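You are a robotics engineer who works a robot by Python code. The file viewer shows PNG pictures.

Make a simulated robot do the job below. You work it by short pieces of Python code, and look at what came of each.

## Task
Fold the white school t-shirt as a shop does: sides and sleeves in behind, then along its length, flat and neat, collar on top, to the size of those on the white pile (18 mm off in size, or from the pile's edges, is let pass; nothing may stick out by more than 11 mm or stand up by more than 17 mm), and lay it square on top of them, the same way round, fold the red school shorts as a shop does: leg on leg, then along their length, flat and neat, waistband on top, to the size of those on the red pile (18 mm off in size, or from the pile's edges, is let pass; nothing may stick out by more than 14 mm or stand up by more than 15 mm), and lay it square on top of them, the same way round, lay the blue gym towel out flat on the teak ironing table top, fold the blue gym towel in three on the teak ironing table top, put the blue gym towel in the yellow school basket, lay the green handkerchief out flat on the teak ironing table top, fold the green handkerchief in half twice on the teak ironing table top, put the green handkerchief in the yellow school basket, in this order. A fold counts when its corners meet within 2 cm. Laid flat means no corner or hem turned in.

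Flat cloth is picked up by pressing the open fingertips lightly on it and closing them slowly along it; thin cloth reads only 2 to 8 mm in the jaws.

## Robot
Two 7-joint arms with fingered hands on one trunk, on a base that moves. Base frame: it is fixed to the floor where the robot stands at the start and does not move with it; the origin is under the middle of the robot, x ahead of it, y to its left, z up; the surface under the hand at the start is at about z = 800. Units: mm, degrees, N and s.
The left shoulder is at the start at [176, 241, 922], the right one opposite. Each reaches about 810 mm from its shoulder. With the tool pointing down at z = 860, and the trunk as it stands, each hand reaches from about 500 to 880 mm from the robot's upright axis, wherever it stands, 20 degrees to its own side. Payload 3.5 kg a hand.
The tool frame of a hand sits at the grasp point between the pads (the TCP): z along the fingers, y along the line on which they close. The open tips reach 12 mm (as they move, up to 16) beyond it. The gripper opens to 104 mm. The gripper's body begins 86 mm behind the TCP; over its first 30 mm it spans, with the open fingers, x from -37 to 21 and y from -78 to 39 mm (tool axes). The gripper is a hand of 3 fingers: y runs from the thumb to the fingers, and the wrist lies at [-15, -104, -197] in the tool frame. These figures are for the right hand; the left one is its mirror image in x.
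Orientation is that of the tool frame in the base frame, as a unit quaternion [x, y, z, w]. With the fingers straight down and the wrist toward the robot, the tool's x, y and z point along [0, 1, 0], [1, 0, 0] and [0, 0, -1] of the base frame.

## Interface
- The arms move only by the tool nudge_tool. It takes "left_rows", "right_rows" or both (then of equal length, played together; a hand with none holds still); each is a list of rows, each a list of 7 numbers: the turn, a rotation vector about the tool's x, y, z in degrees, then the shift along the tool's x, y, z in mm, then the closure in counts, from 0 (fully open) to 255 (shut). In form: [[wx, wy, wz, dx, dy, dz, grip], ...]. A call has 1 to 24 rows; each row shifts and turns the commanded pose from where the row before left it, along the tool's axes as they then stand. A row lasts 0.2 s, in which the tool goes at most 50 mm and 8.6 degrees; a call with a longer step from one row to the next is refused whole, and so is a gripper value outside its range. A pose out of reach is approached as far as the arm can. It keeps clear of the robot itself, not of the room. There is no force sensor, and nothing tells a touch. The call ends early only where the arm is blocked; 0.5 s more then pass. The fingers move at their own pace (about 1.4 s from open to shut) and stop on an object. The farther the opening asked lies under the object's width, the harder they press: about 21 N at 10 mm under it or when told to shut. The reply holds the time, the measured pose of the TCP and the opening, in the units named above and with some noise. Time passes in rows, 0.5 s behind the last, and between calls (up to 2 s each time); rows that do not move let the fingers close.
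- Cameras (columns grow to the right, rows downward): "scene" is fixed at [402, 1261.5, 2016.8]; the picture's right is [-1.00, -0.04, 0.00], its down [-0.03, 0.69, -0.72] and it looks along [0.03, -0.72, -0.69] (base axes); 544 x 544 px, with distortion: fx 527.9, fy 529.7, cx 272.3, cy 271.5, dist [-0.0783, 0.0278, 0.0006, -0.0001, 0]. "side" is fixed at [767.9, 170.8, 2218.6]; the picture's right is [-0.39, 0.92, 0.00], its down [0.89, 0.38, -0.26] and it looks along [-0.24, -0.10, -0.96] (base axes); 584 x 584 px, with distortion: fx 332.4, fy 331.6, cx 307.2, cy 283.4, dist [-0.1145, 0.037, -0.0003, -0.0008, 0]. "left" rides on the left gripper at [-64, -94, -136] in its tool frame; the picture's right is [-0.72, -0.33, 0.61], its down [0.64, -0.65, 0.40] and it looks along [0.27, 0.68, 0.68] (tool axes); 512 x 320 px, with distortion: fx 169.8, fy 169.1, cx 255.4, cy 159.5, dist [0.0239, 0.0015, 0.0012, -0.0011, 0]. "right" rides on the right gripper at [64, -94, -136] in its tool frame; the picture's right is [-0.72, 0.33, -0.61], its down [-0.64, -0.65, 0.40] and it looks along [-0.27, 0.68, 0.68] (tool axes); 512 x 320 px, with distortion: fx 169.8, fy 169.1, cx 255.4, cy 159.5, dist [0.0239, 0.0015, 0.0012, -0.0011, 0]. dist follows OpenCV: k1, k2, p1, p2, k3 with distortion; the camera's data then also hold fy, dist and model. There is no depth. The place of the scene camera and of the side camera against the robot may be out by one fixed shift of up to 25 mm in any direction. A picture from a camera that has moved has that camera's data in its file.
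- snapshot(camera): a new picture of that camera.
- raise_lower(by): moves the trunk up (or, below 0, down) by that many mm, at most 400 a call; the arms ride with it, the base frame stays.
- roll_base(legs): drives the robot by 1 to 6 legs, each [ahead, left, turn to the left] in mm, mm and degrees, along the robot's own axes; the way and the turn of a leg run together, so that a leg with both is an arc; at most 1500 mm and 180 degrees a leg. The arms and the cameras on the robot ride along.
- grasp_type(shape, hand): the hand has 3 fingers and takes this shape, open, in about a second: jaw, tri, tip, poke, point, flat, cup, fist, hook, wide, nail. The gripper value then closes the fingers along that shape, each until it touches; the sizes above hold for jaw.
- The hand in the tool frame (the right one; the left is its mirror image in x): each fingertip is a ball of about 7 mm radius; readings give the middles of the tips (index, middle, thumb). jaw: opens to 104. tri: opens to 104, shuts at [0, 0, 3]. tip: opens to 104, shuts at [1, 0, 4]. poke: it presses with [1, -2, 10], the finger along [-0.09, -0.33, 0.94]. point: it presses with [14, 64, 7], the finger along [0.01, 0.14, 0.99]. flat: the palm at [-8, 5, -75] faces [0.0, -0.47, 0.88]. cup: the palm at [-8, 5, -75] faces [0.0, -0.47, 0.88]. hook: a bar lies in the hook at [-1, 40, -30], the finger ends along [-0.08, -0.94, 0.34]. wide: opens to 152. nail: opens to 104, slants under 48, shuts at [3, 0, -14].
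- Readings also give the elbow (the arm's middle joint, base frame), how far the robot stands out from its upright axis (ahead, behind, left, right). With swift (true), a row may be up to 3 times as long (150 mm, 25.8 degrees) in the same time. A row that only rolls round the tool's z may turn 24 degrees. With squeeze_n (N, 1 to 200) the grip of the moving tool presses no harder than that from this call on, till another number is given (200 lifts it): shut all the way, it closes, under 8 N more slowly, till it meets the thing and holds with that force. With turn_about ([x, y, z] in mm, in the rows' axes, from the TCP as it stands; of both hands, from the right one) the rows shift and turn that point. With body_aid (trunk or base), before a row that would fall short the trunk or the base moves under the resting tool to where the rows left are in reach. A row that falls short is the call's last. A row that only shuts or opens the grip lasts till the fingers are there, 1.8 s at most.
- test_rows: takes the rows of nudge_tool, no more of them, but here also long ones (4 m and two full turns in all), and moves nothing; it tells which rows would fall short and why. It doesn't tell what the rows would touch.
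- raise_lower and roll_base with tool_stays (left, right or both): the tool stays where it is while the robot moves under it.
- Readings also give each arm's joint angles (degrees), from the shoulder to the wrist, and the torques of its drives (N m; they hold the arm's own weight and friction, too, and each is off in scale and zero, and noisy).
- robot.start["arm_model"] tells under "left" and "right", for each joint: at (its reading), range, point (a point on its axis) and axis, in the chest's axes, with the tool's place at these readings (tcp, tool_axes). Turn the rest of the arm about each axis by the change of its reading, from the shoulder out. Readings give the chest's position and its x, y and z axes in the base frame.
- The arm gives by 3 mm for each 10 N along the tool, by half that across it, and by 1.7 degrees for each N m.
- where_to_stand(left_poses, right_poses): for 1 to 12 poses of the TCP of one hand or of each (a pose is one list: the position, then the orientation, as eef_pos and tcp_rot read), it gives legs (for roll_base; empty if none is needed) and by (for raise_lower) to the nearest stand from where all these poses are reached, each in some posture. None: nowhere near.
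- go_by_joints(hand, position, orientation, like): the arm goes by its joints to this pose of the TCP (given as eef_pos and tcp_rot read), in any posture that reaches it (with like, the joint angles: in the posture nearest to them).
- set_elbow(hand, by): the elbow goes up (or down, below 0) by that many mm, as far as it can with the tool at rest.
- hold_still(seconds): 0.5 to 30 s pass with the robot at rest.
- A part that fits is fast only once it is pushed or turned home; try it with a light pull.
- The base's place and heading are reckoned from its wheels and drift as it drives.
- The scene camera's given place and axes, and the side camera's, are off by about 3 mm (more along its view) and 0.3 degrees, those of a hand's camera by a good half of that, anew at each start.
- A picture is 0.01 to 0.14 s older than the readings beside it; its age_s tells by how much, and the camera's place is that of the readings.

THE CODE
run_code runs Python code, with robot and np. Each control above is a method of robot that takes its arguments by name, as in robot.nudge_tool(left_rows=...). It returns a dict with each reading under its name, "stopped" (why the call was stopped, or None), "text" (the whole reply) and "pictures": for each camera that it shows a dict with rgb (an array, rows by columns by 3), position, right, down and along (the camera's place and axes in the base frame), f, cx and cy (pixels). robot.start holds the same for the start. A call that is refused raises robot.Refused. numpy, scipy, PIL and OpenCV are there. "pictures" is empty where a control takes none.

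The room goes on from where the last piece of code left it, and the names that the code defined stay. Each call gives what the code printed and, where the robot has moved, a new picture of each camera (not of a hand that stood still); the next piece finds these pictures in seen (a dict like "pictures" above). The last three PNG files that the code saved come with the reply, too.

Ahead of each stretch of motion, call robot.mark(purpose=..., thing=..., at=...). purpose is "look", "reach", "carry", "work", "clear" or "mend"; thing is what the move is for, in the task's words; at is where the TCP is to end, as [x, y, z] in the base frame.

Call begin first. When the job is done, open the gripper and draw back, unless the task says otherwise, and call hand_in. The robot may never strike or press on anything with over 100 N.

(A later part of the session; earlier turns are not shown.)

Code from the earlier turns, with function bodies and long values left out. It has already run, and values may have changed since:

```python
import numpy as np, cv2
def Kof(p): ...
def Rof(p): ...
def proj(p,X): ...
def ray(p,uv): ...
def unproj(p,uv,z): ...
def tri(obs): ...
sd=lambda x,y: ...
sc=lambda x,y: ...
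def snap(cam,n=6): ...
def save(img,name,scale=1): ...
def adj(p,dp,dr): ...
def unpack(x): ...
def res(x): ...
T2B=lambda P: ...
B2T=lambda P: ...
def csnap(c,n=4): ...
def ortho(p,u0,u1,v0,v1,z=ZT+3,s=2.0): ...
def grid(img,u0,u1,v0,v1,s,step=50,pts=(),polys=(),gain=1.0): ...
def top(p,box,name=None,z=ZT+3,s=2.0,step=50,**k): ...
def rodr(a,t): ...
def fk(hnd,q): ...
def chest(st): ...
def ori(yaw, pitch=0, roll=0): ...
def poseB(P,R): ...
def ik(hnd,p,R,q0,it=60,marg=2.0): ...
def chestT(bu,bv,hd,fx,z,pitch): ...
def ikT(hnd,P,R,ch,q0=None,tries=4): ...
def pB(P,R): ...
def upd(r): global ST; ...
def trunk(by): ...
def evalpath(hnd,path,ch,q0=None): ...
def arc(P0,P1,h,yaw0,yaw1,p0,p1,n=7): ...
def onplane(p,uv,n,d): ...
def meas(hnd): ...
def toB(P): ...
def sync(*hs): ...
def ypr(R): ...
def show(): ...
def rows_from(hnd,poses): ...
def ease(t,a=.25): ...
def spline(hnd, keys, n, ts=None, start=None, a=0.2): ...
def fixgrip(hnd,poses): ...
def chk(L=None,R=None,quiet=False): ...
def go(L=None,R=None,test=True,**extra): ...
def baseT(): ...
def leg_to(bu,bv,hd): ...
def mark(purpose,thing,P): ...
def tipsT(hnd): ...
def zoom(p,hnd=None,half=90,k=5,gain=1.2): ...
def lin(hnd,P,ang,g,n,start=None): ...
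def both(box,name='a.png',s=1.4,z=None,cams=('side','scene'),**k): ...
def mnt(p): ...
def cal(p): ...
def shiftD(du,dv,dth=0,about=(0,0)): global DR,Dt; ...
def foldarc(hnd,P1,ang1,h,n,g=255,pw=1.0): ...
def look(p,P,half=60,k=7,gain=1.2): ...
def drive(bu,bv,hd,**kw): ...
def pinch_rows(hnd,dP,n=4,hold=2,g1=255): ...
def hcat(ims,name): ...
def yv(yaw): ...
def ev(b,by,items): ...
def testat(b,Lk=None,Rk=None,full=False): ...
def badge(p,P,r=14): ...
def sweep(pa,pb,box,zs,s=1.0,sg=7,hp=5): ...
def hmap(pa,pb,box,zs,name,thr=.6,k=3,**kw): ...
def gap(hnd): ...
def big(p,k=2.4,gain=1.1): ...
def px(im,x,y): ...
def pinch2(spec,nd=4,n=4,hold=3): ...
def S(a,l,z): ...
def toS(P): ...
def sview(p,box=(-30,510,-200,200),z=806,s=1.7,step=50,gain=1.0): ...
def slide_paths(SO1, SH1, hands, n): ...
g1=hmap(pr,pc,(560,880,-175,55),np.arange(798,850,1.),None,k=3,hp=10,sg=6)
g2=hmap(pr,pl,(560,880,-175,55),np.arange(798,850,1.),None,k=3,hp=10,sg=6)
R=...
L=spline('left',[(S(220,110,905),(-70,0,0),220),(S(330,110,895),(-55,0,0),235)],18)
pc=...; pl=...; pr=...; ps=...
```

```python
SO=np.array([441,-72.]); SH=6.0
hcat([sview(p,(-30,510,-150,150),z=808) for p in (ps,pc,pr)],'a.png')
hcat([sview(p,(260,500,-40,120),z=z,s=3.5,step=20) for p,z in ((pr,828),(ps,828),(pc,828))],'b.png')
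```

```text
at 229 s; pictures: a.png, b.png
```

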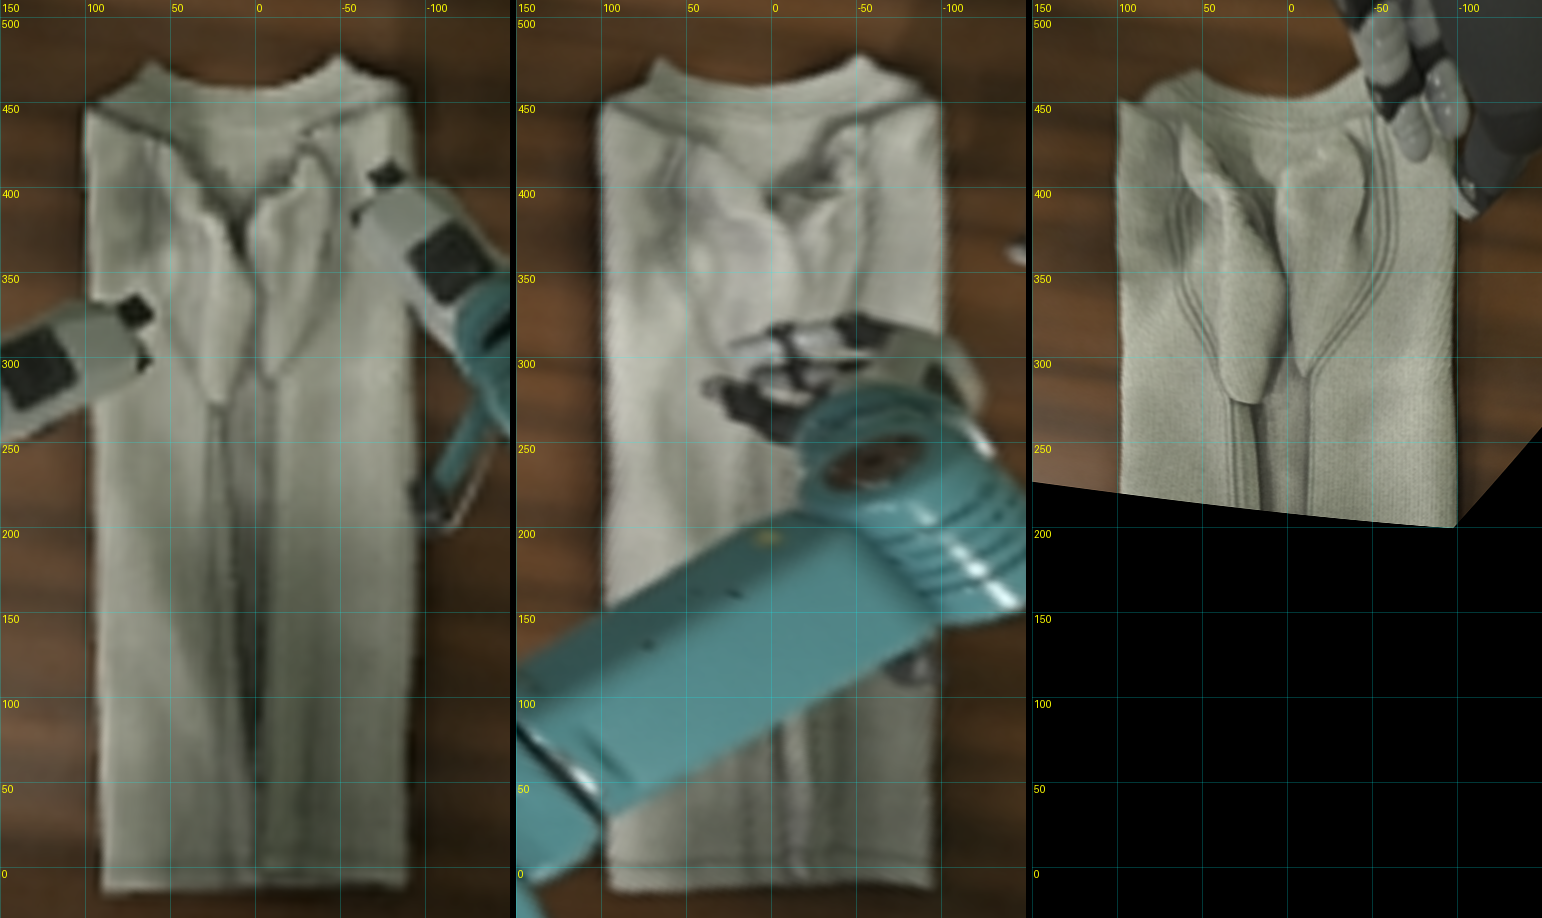

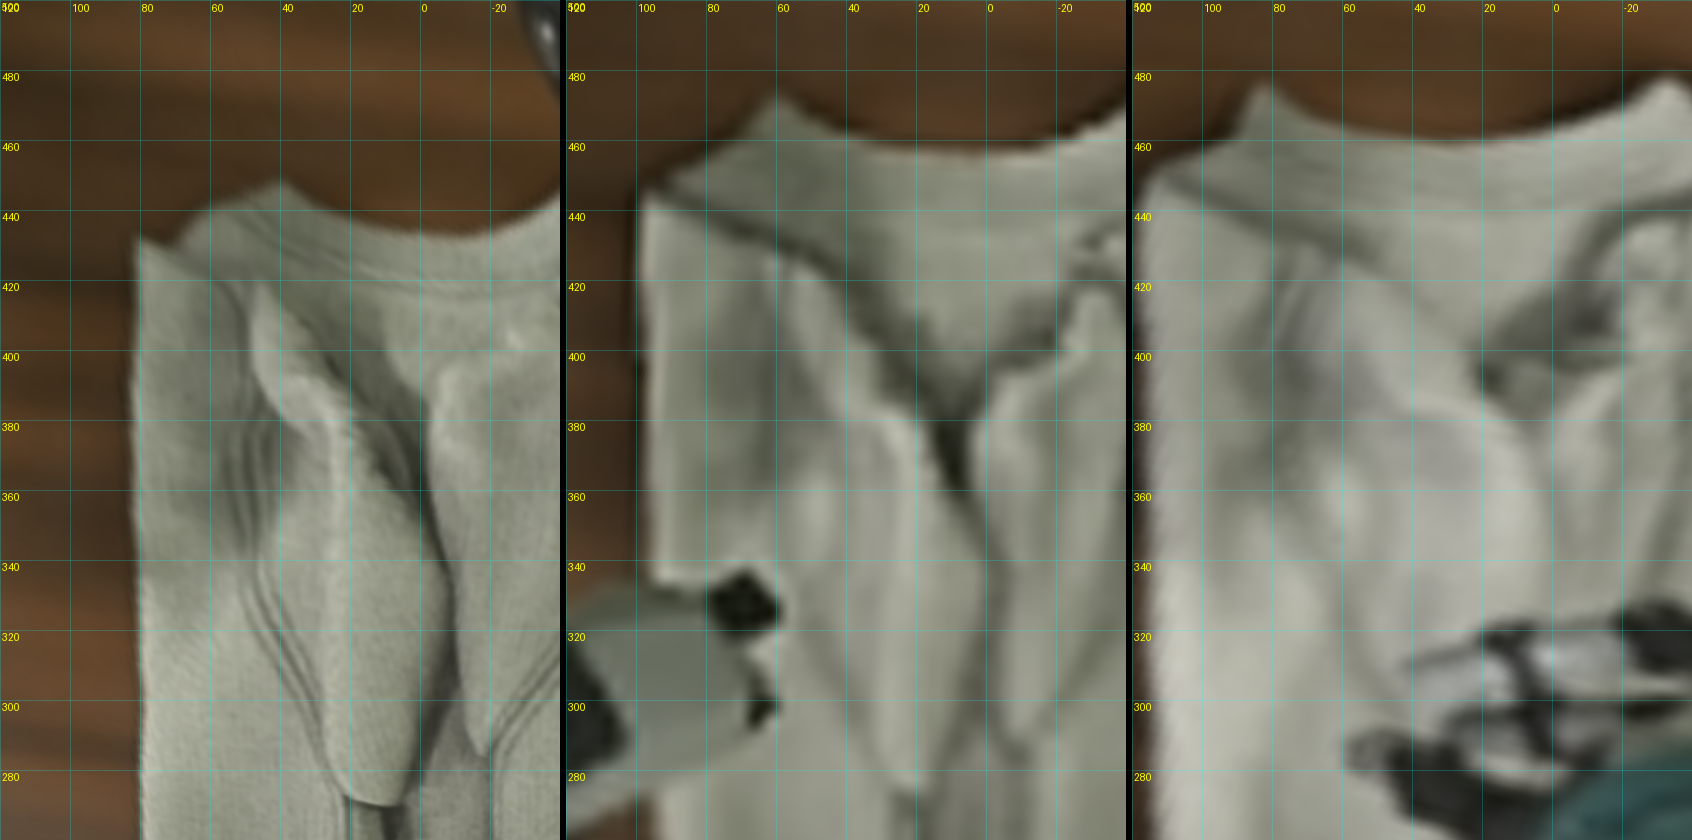

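```python
for yw,ro in ((10,4),(15,6),(20,8)):
  for b in [(150,-70,3),(160,-90,6)]:
    Lk=[(S(429,67,850),(SH-yw,0,-ro)),(S(429,67,813),(SH-yw,0,-ro)),(S(330,67,990),(SH-yw,0,-ro))]
    Rk=[(S(432,-59,850),(SH+yw,0,ro)),(S(432,-59,813),(SH+yw,0,ro)),(S(330,-59,990),(SH+yw,0,ro))]
    print(yw,ro,b,testat(b,Lk,Rk))
```

```text
10 4 (150, -70, 3) every row is in reach
10 4 (160, -90, 6) every row is in reach
15 6 (150, -70, 3) every row is in reach
15 6 (160, -90, 6) every row is in reach
20 8 (150, -70, 3) every row is in reach
20 8 (160, -90, 6) every row is in reach
at 229 s; pictures: scene, side
```

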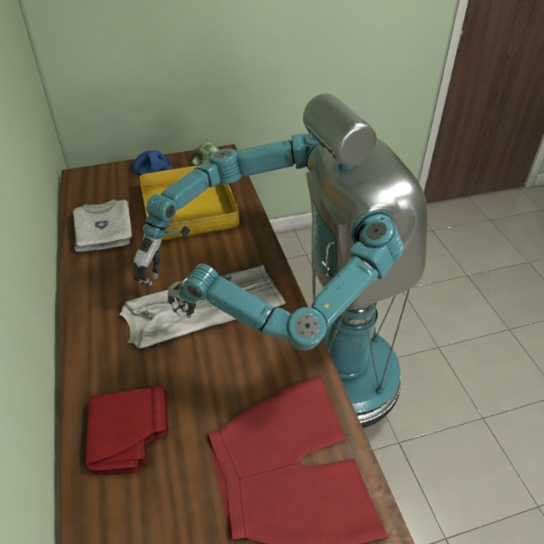

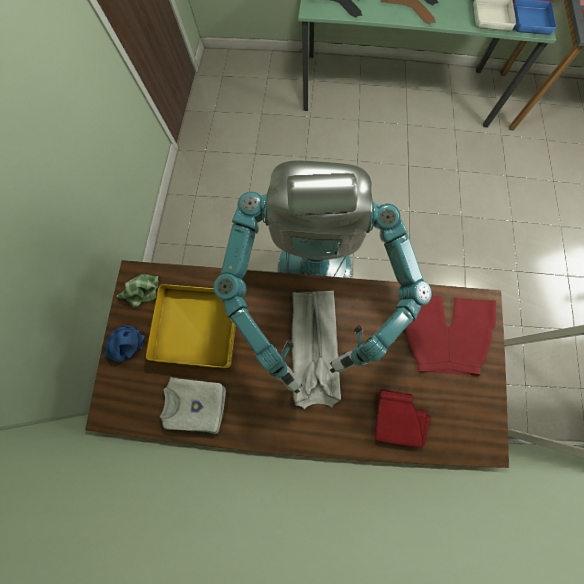

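```python
yw,ro=14,5
for b in [baseT(),(140,-85,4),(150,-90,6)]:
    Lk=[(S(345,25,815),(SH-25,0,-3)),(S(429,67,813),(SH-yw,0,-ro)),(S(282,67,955),(SH-yw,10,-ro))]
    Rk=[(S(420,-100,880),(SH+30,0,ro)),(S(432,-59,813),(SH+yw,0,ro)),(S(282,-59,955),(SH+yw,10,ro))]
    print(np.round(b),testat(b,Lk,Rk))
for b in [(30,-103,6),(0,-106,6),(-30,-110,6)]:
    Lk=[(S(162,67,955),(SH-yw,10,-ro)),(S(36,67,832),(SH-yw,25,-ro)),(S(-25,67,828),(SH-yw,10,-ro))]
    Rk=[(S(162,-59,955),(SH+yw,10,ro)),(S(36,-59,832),(SH+yw,25,ro)),(S(-25,-59,828),(SH+yw,10,ro))]
    print(np.round(b),testat(b,Lk,Rk))
```

```text
[125. -78.  -0.] right hand would fall short: row 1, 2 (row 1: the arm is stretched; short by 19.0 mm and 2.0 degrees; another posture of the arm reaches the last pose
[140 -85   4] every row is in reach
[150 -90   6] every row is in reach
[  30 -103    6] every row is in reach
[   0 -106    6] every row is in reach
[ -30 -110    6] every row is in reach
at 229 s; pictures: scene, side
```

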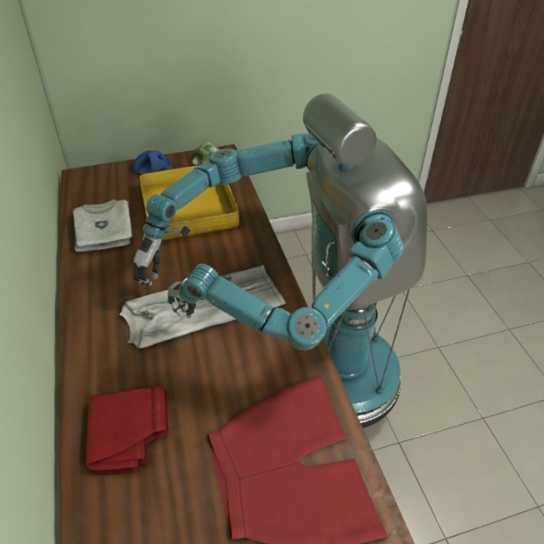

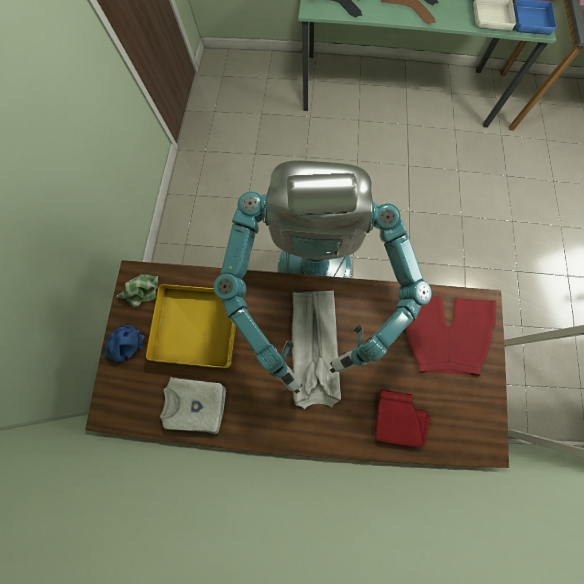

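```python
mark('work',"white school t-shirt: sleeve fold patted flat",S(352,26,818))
drive(148,-92,6)
L=spline('left',[(S(350,40,872),(SH-18,0,0),135),(S(352,27,818),(SH-8,0,0),135)],10)
L+=spline('left',[(S(354,22,817),(SH-8,0,0),115)],2,start=(L[-1][0],np.array([SH-8,0,0.]),135),a=0); L+=[L[-1]]
L+=spline('left',[(S(365,30,858),(SH-10,0,-2),130),(S(425,67,852),(SH-yw,0,-ro),150)],8,start=(L[-1][0],np.array([SH-8,0,0.]),115))
R=spline('right',[(S(425,-125,885),(SH+28,0,ro),150)],13)
R+=spline('right',[(S(430,-59,852),(SH+yw,0,ro),150)],8,start=(R[-1][0],np.array([SH+28,0,ro]),150))
if chk(L,R):
    go(L,R); show()
    pl=csnap('left'); pr=csnap('right'); ps=csnap('side'); pc=csnap('scene')
    hcat([sview(p,(230,510,-130,130),z=810,s=2.4,step=20) for p in (pl,pr,ps)],'a.png')
    hcat([look(pl,S(370,0,815),80,6,1.1),look(pr,S(370,0,815),80,6,1.2)],'b.png')
    hmap(pr,pl,(680,920,-145,85),np.arange(798,850,1.),'c.png',k=3,hp=10,sg=6)
```

```text
base [147.9 -87.1   6.3] t 229.4
left 21 max turn 6.2 max step 27.5
right 21 max turn 2.2 max step 11.6
every row is in reach
left fingertips at the last pose, as now bent (base frame): [[811.0, 300.0, 851.0], [808.0, 316.0, 849.0], [787.0, 302.0, 851.0]]
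right fingertips at the last pose, as now bent (base frame): [[862.0, 206.0, 851.0], [872.0, 192.0, 849.0], [843.0, 183.0, 851.0]]
left P [855.4  38.8 854.7] ypr [-7.9  0.2 -4.9] w 44.2 meas-cmd [-1.2 -0.2  2.7] tips [[-5.7, 28.5, 3.6], [11.1, 29.0, 4.1], [-0.4, -29.0, 2.7]] tipz [844.7 842.8 844.9]
     q [80.9, 5.5, -57.7, 47.5, 45.3, -60.1, 23.6] tau [14.33, 0.0, 4.04, 3.51, -0.24, 0.55, 0.1]
right P [872.8 -85.5 854.7] ypr [20.2  0.3  4.9] w 41.0 meas-cmd [-2.   0.2  2.7] tips [[5.4, 28.0, 4.3], [-11.5, 28.2, 4.6], [0.0, -29.1, 2.4]] tipz [844.  842.3 845.1]
     q [90.2, 10.9, -82.3, 47.1, 66.4, -50.5, 27.9] tau [22.86, -1.25, 3.0, 1.33, -0.06, 0.6, 0.1]
at 234 s; pictures: scene, right, left, side, a.png, b.png, c.png
```

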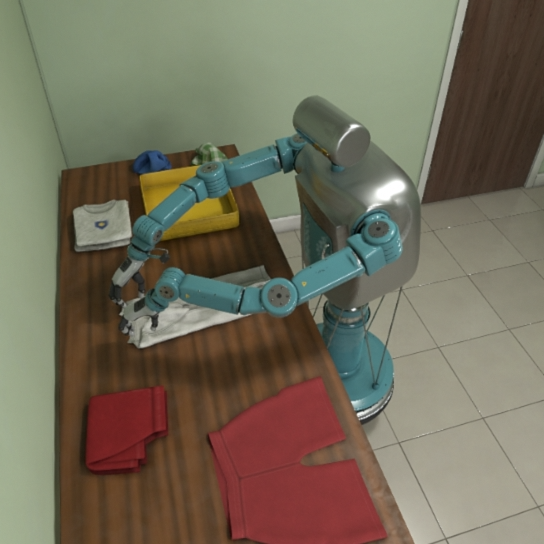

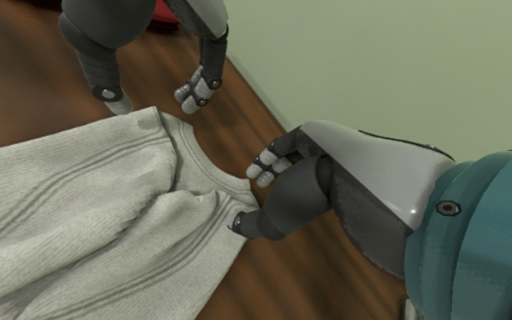

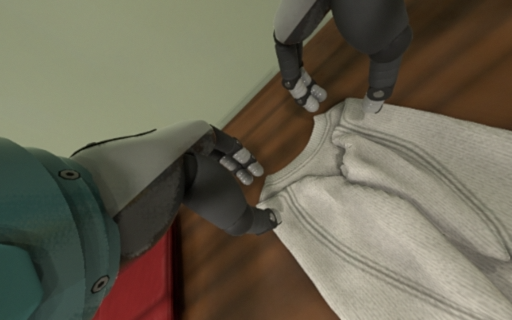

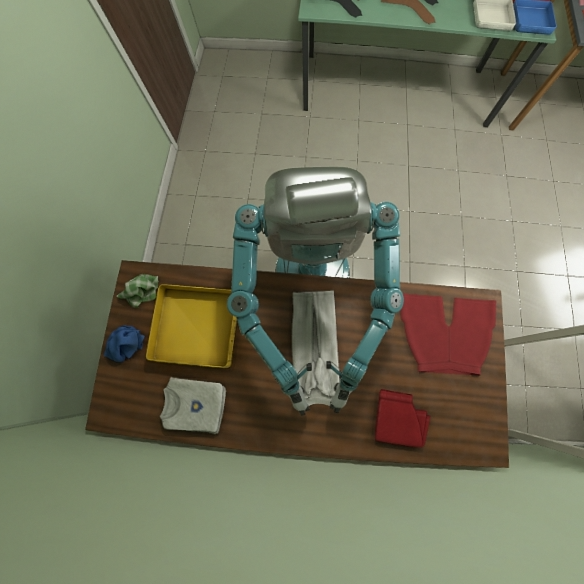

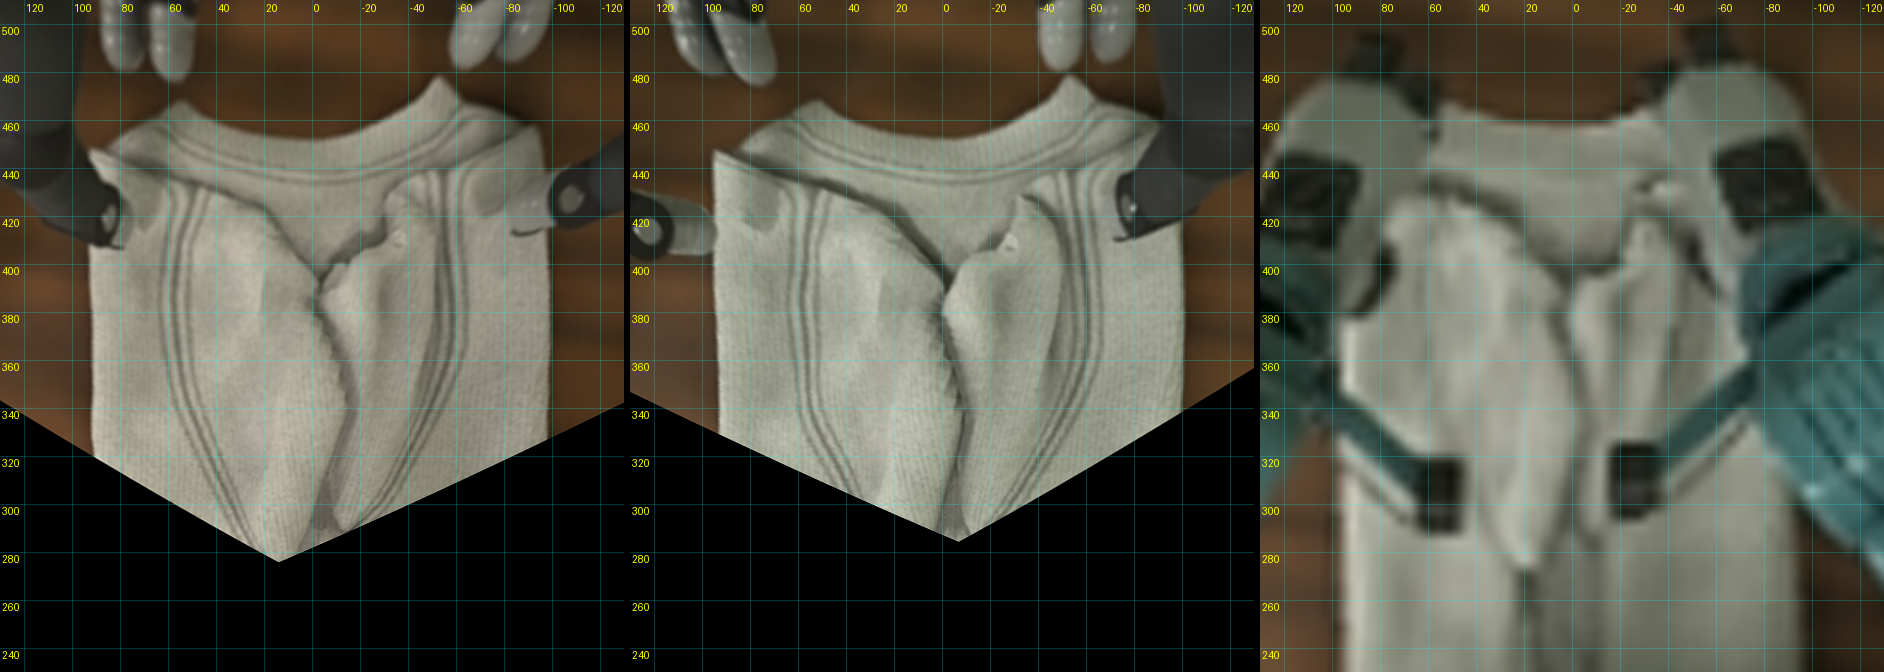

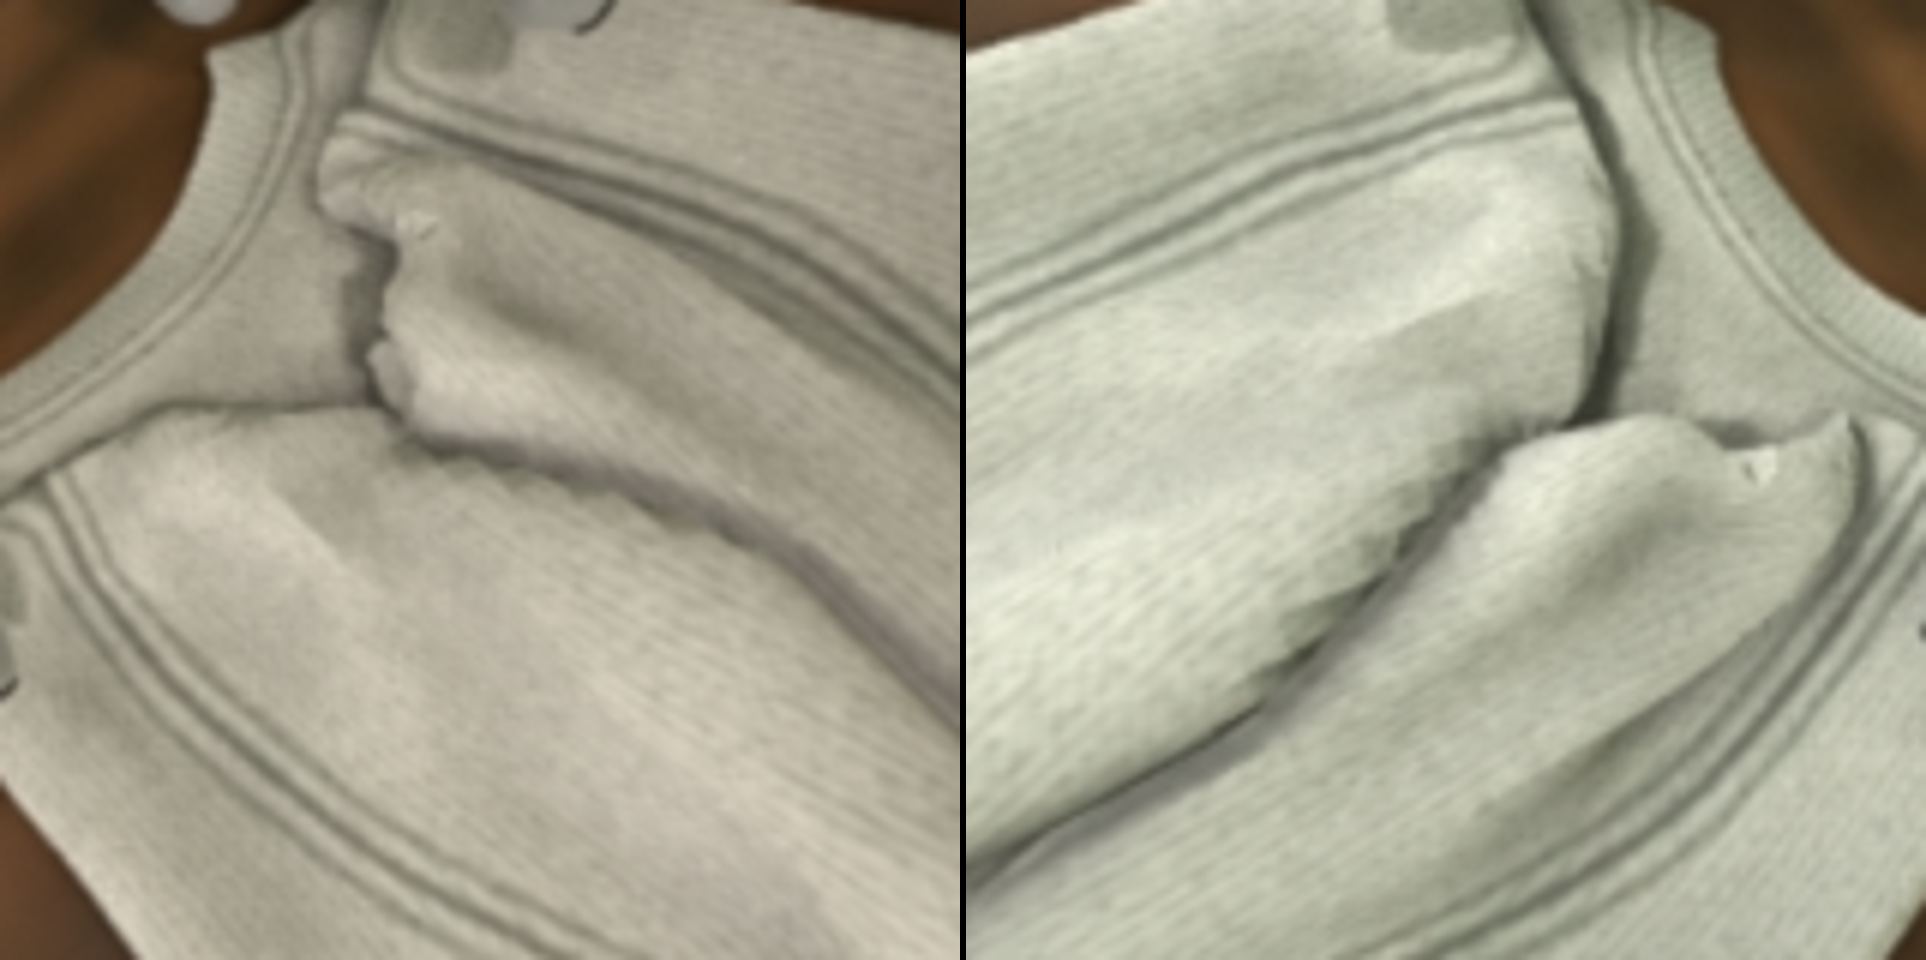

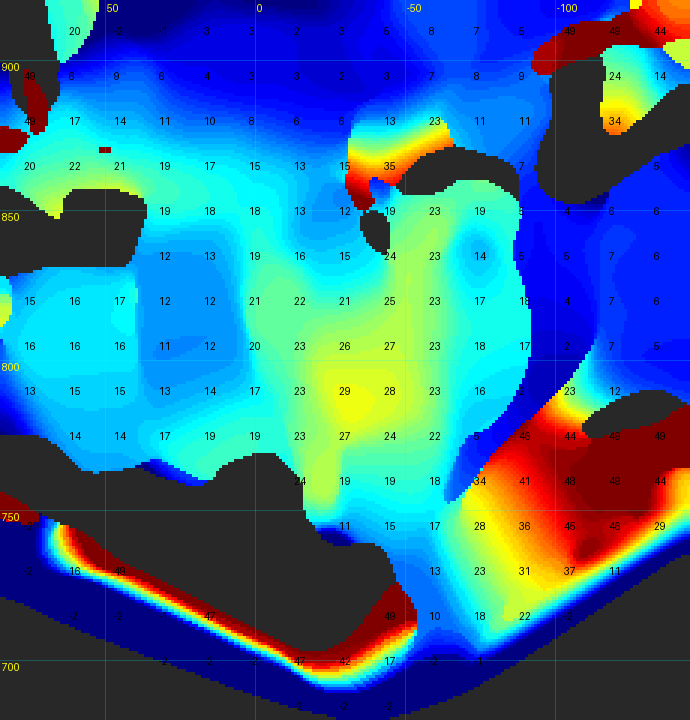

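```python
mark('reach',"white school t-shirt: shoulders",S(410,0,812))
sync()
aL=(SH-yw,-1.5,-ro); aR=(SH+yw,-1.5,ro)
L,R=pinch2({'left':(S(426,62,811),aL,150,-18*yv(aL[0])),'right':(S(431,-66,811),aR,150,-18*yv(aR[0]))},nd=4,n=6)
if chk(L,R):
    go(L,R); show(); print(gap('left'),gap('right'))
    pl=csnap('left'); pr=csnap('right')
    big(pl,1.9).save('a.png'); big(pr,1.9).save('b.png')
```

```text
left 14 max turn 0.5 max step 13.8
right 14 max turn 0.6 max step 13.9
every row is in reach
left fingertips at the last pose, as now bent (base frame): [[815.0, 296.0, 806.0], [812.0, 313.0, 805.0], [757.0, 292.0, 808.0]]
right fingertips at the last pose, as now bent (base frame): [[864.0, 198.0, 806.0], [874.0, 184.0, 804.0], [823.0, 158.0, 808.0]]
left P [840.5  36.7 812.7] ypr [-8.5 -1.4 -5.3] w 8.9 meas-cmd [ 0.2 -0.   1.7] tips [[-6.3, 11.5, 2.9], [10.9, 10.3, 2.0], [-1.6, -4.6, 0.1]] tipz [803.1 802.5 805.9]
     q [76.7, 5.4, -57.9, 47.3, 44.0, -57.8, 23.3] tau [12.02, 0.53, 3.1, 1.57, -0.26, -0.19, -0.05]
right P [860.6 -98.3 814.2] ypr [20.1 -1.1  5.4] w 10.2 meas-cmd [0.9 0.4 3.2] tips [[6.2, 11.7, 2.8], [-11.5, 10.1, 1.1], [4.0, -4.3, -0.4]] tipz [804.8 804.8 808.1]
     q [85.7, 13.0, -82.2, 49.4, 64.2, -48.4, 28.7] tau [17.85, -0.02, 1.59, 0.91, -0.15, -0.43, -0.05]
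16.1 16.0
at 238 s; pictures: scene, right, left, side, a.png, b.png
```

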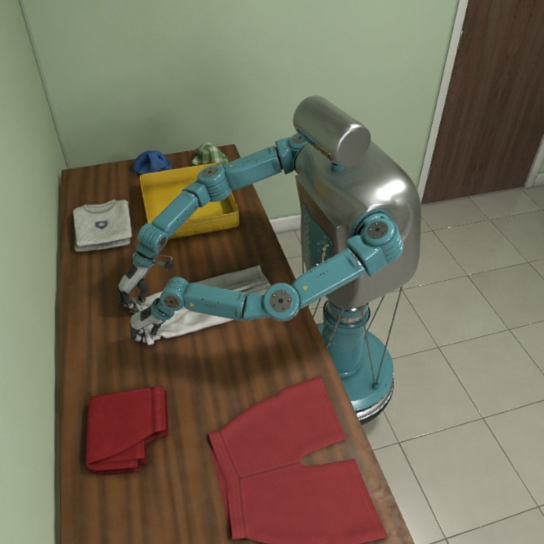

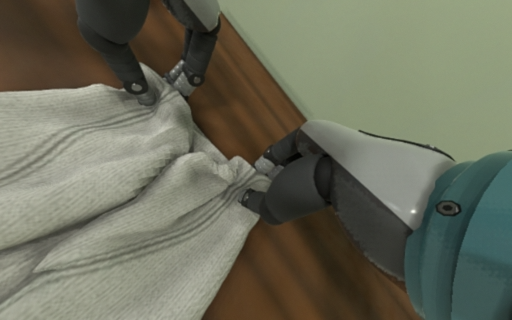

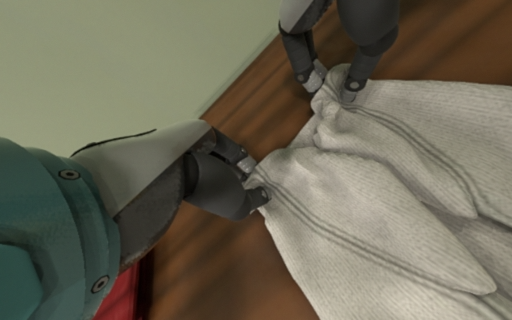

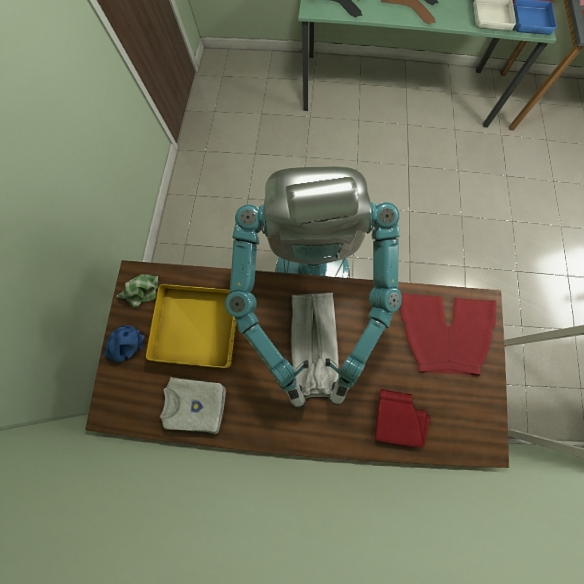

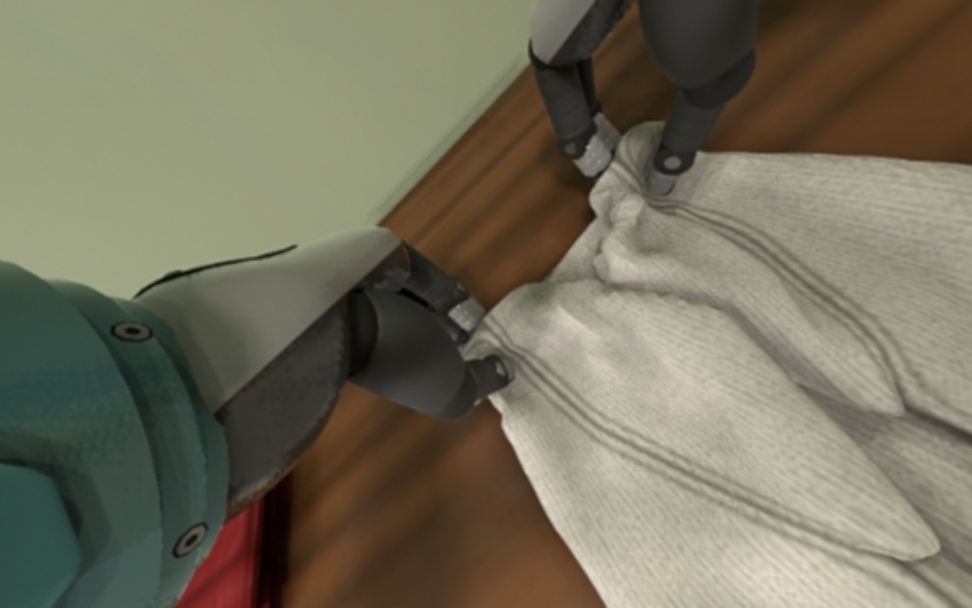

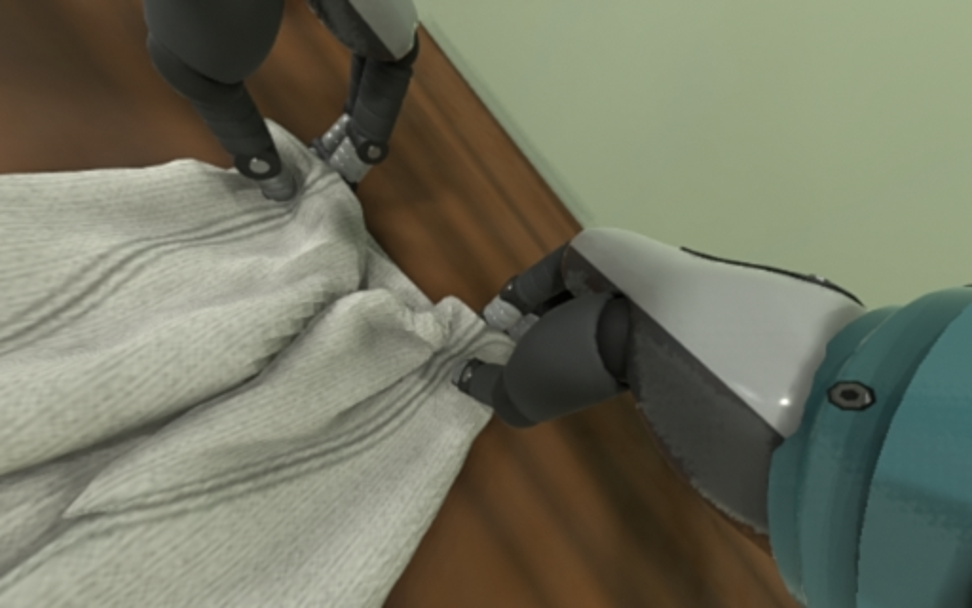

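```python
print(toS(meas('left')[0]),toS(meas('right')[0]))
mark('work',"white school t-shirt: length fold",S(165,0,955))
L=spline('left',[(S(385,66,865),(SH-yw,2,-ro),255),(S(335,66,925),(SH-yw,6,-ro),255),(S(280,66,958),(SH-yw,10,-ro),255)],11)
R=spline('right',[(S(389,-70,865),(SH+yw,2,ro),255),(S(339,-70,925),(SH+yw,6,ro),255),(S(284,-70,958),(SH+yw,10,ro),255)],11)
if chk(L,R):
    go(L,R)
    pl=csnap('left'); pr=csnap('right'); big(pl,1.9).save('b.png')
    b=baseT(); drive(b[0]-120*np.cos(np.radians(SH)),b[1]-120*np.sin(np.radians(SH)),b[2])
    show(); print(gap('left'),gap('right'),toS(meas('left')[0]),toS(meas('right')[0]))
    pl=csnap('left'); pr=csnap('right'); ps=csnap('side'); pc=csnap('scene')
    hcat([sview(p,(-50,350,-150,150),z=808,s=2) for p in (ps,pc,pl)],'a.png'); big(pr,1.9).save('c.png')
```

```text
[408.7  66.3] [414.5 -70. ]
left 11 max turn 1.4 max step 23.4
right 11 max turn 1.4 max step 23.4
every row is in reach
left fingertips at the last pose, as now bent (base frame): [[681.0, 240.0, 956.0], [676.0, 257.0, 955.0], [664.0, 241.0, 957.0]]
right fingertips at the last pose, as now bent (base frame): [[734.0, 135.0, 957.0], [743.0, 120.0, 955.0], [723.0, 123.0, 957.0]]
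base [  28.  -102.1    6.4] t 242.0
left P [592.1  12.5 958.2] ypr [-8.   9.8 -5.1] w 6.9 meas-cmd [0. 0. 0.] tips [[-2.0, 11.4, 3.9], [10.9, 8.3, 3.1], [-0.6, -4.8, 1.1]] tipz [949.5 948.6 949.4]
     q [75.1, 25.6, -56.8, 109.7, 36.5, -85.4, 53.7] tau [11.53, 0.57, 6.0, 1.38, -0.7, 0.33, 0.05]
right P [ 611.8 -122.9  957.5] ypr [20.1  9.9  5.2] w 3.6 meas-cmd [0. 0. 0.] tips [[7.6, 10.9, 4.0], [-10.6, 7.8, 3.0], [2.8, -4.0, 2.0]] tipz [949.1 947.9 948.1]
     q [94.7, 38.0, -81.1, 111.2, 47.6, -69.2, 66.3] tau [17.96, 0.49, 4.24, 0.68, -0.54, 0.2, 0.11]
16.2 14.9 [159.1  68.2] [164.6 -68.5]
at 242 s; pictures: scene, right, left, side, b.png, a.png, c.png
```

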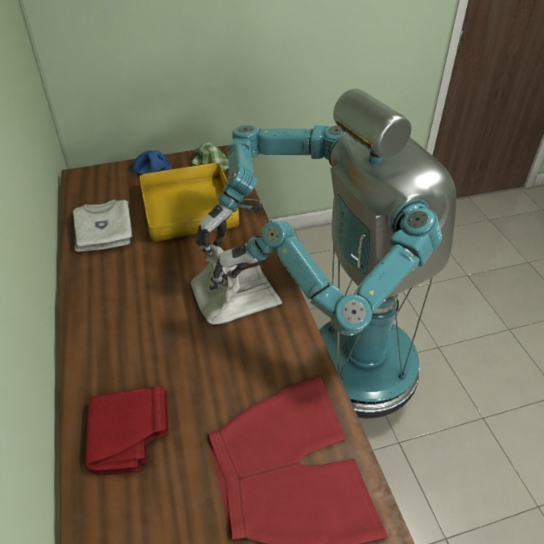

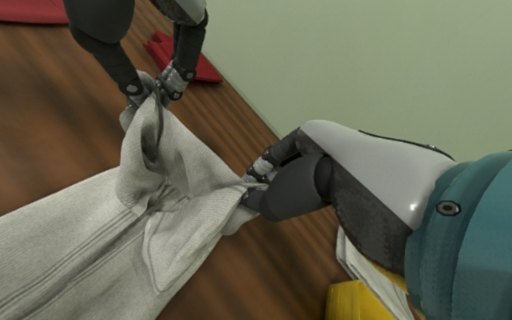

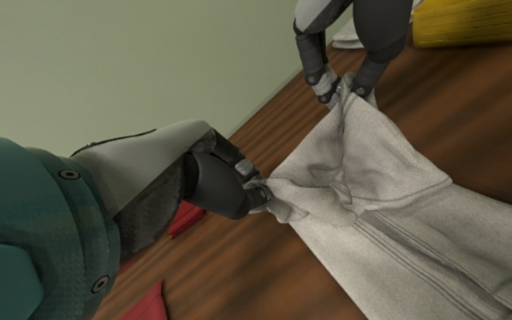

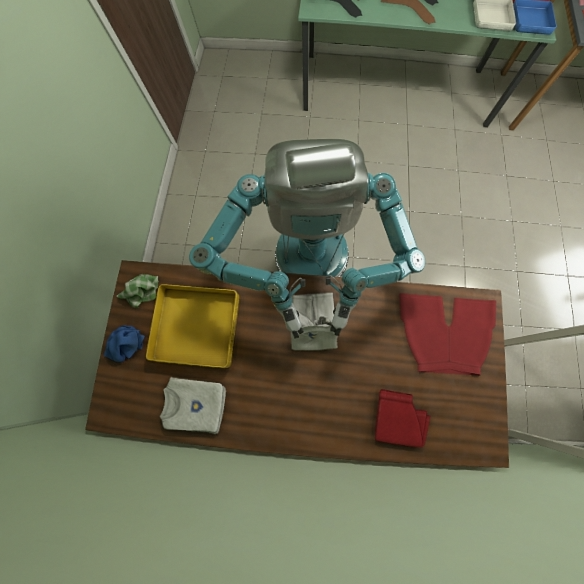

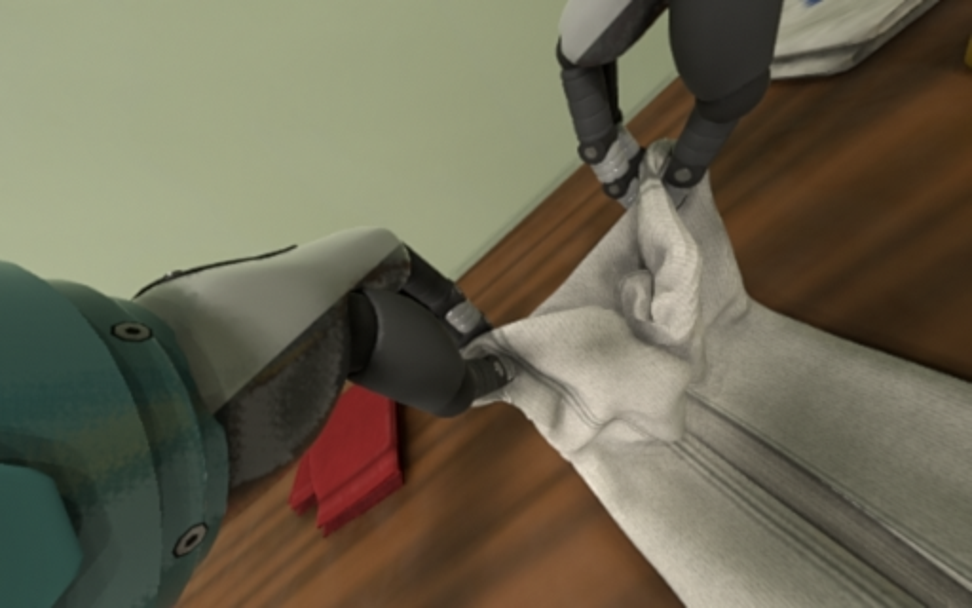

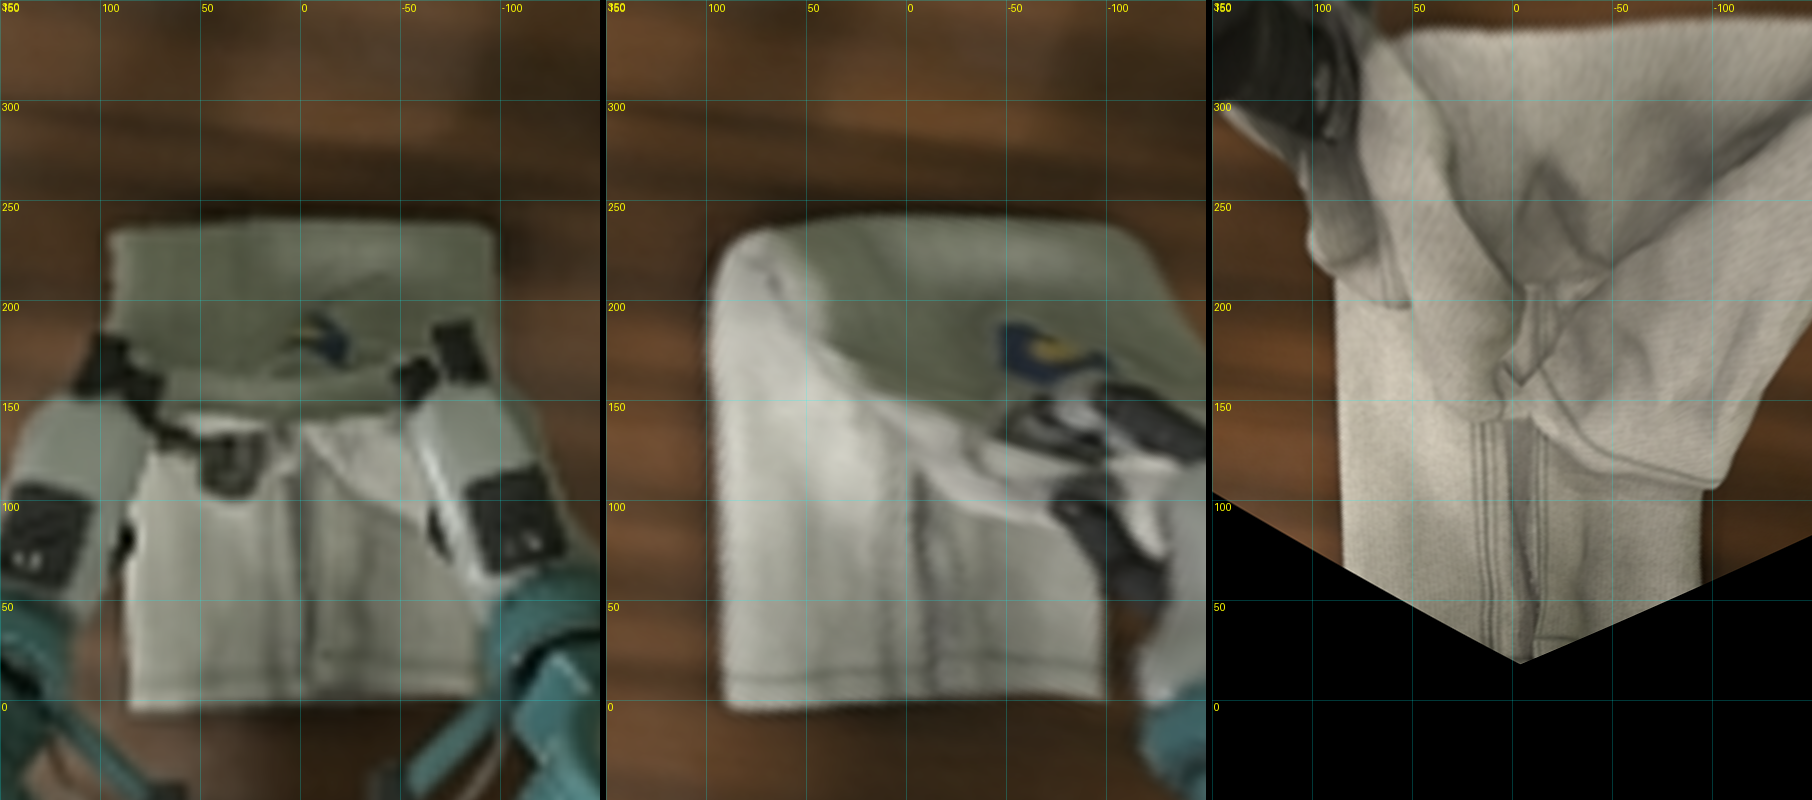

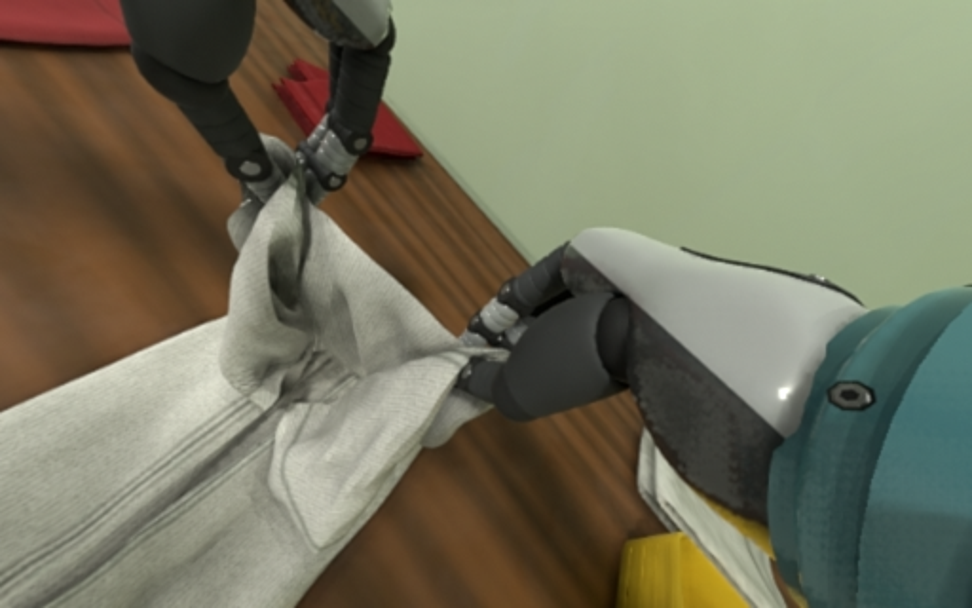

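```python
big(pl,3.2).crop((700,180,1600,900)).save('a.png'); big(pr,3.2).crop((250,180,1000,1000)).save('b.png')
for k,(a,b) in {'tipR':((452,180),(167.3,288.3)),'underR':((355,212),(146,216))}.items():
    r=tri([(pl,a),(pr,b)]); P=B2T(r[0]); print(k,toS(P),P[2].round(1),r[1])
look(pc,S(170,0,880),50,10).save('c.png')
```

```text
tipR [ 94.3 -80.4] 841.7 [np.float64(3.0), np.float64(3.0)]
underR [145.9   2.1] 806.1 [np.float64(1.5), np.float64(1.5)]
at 242 s; pictures: a.png, b.png, c.png
```

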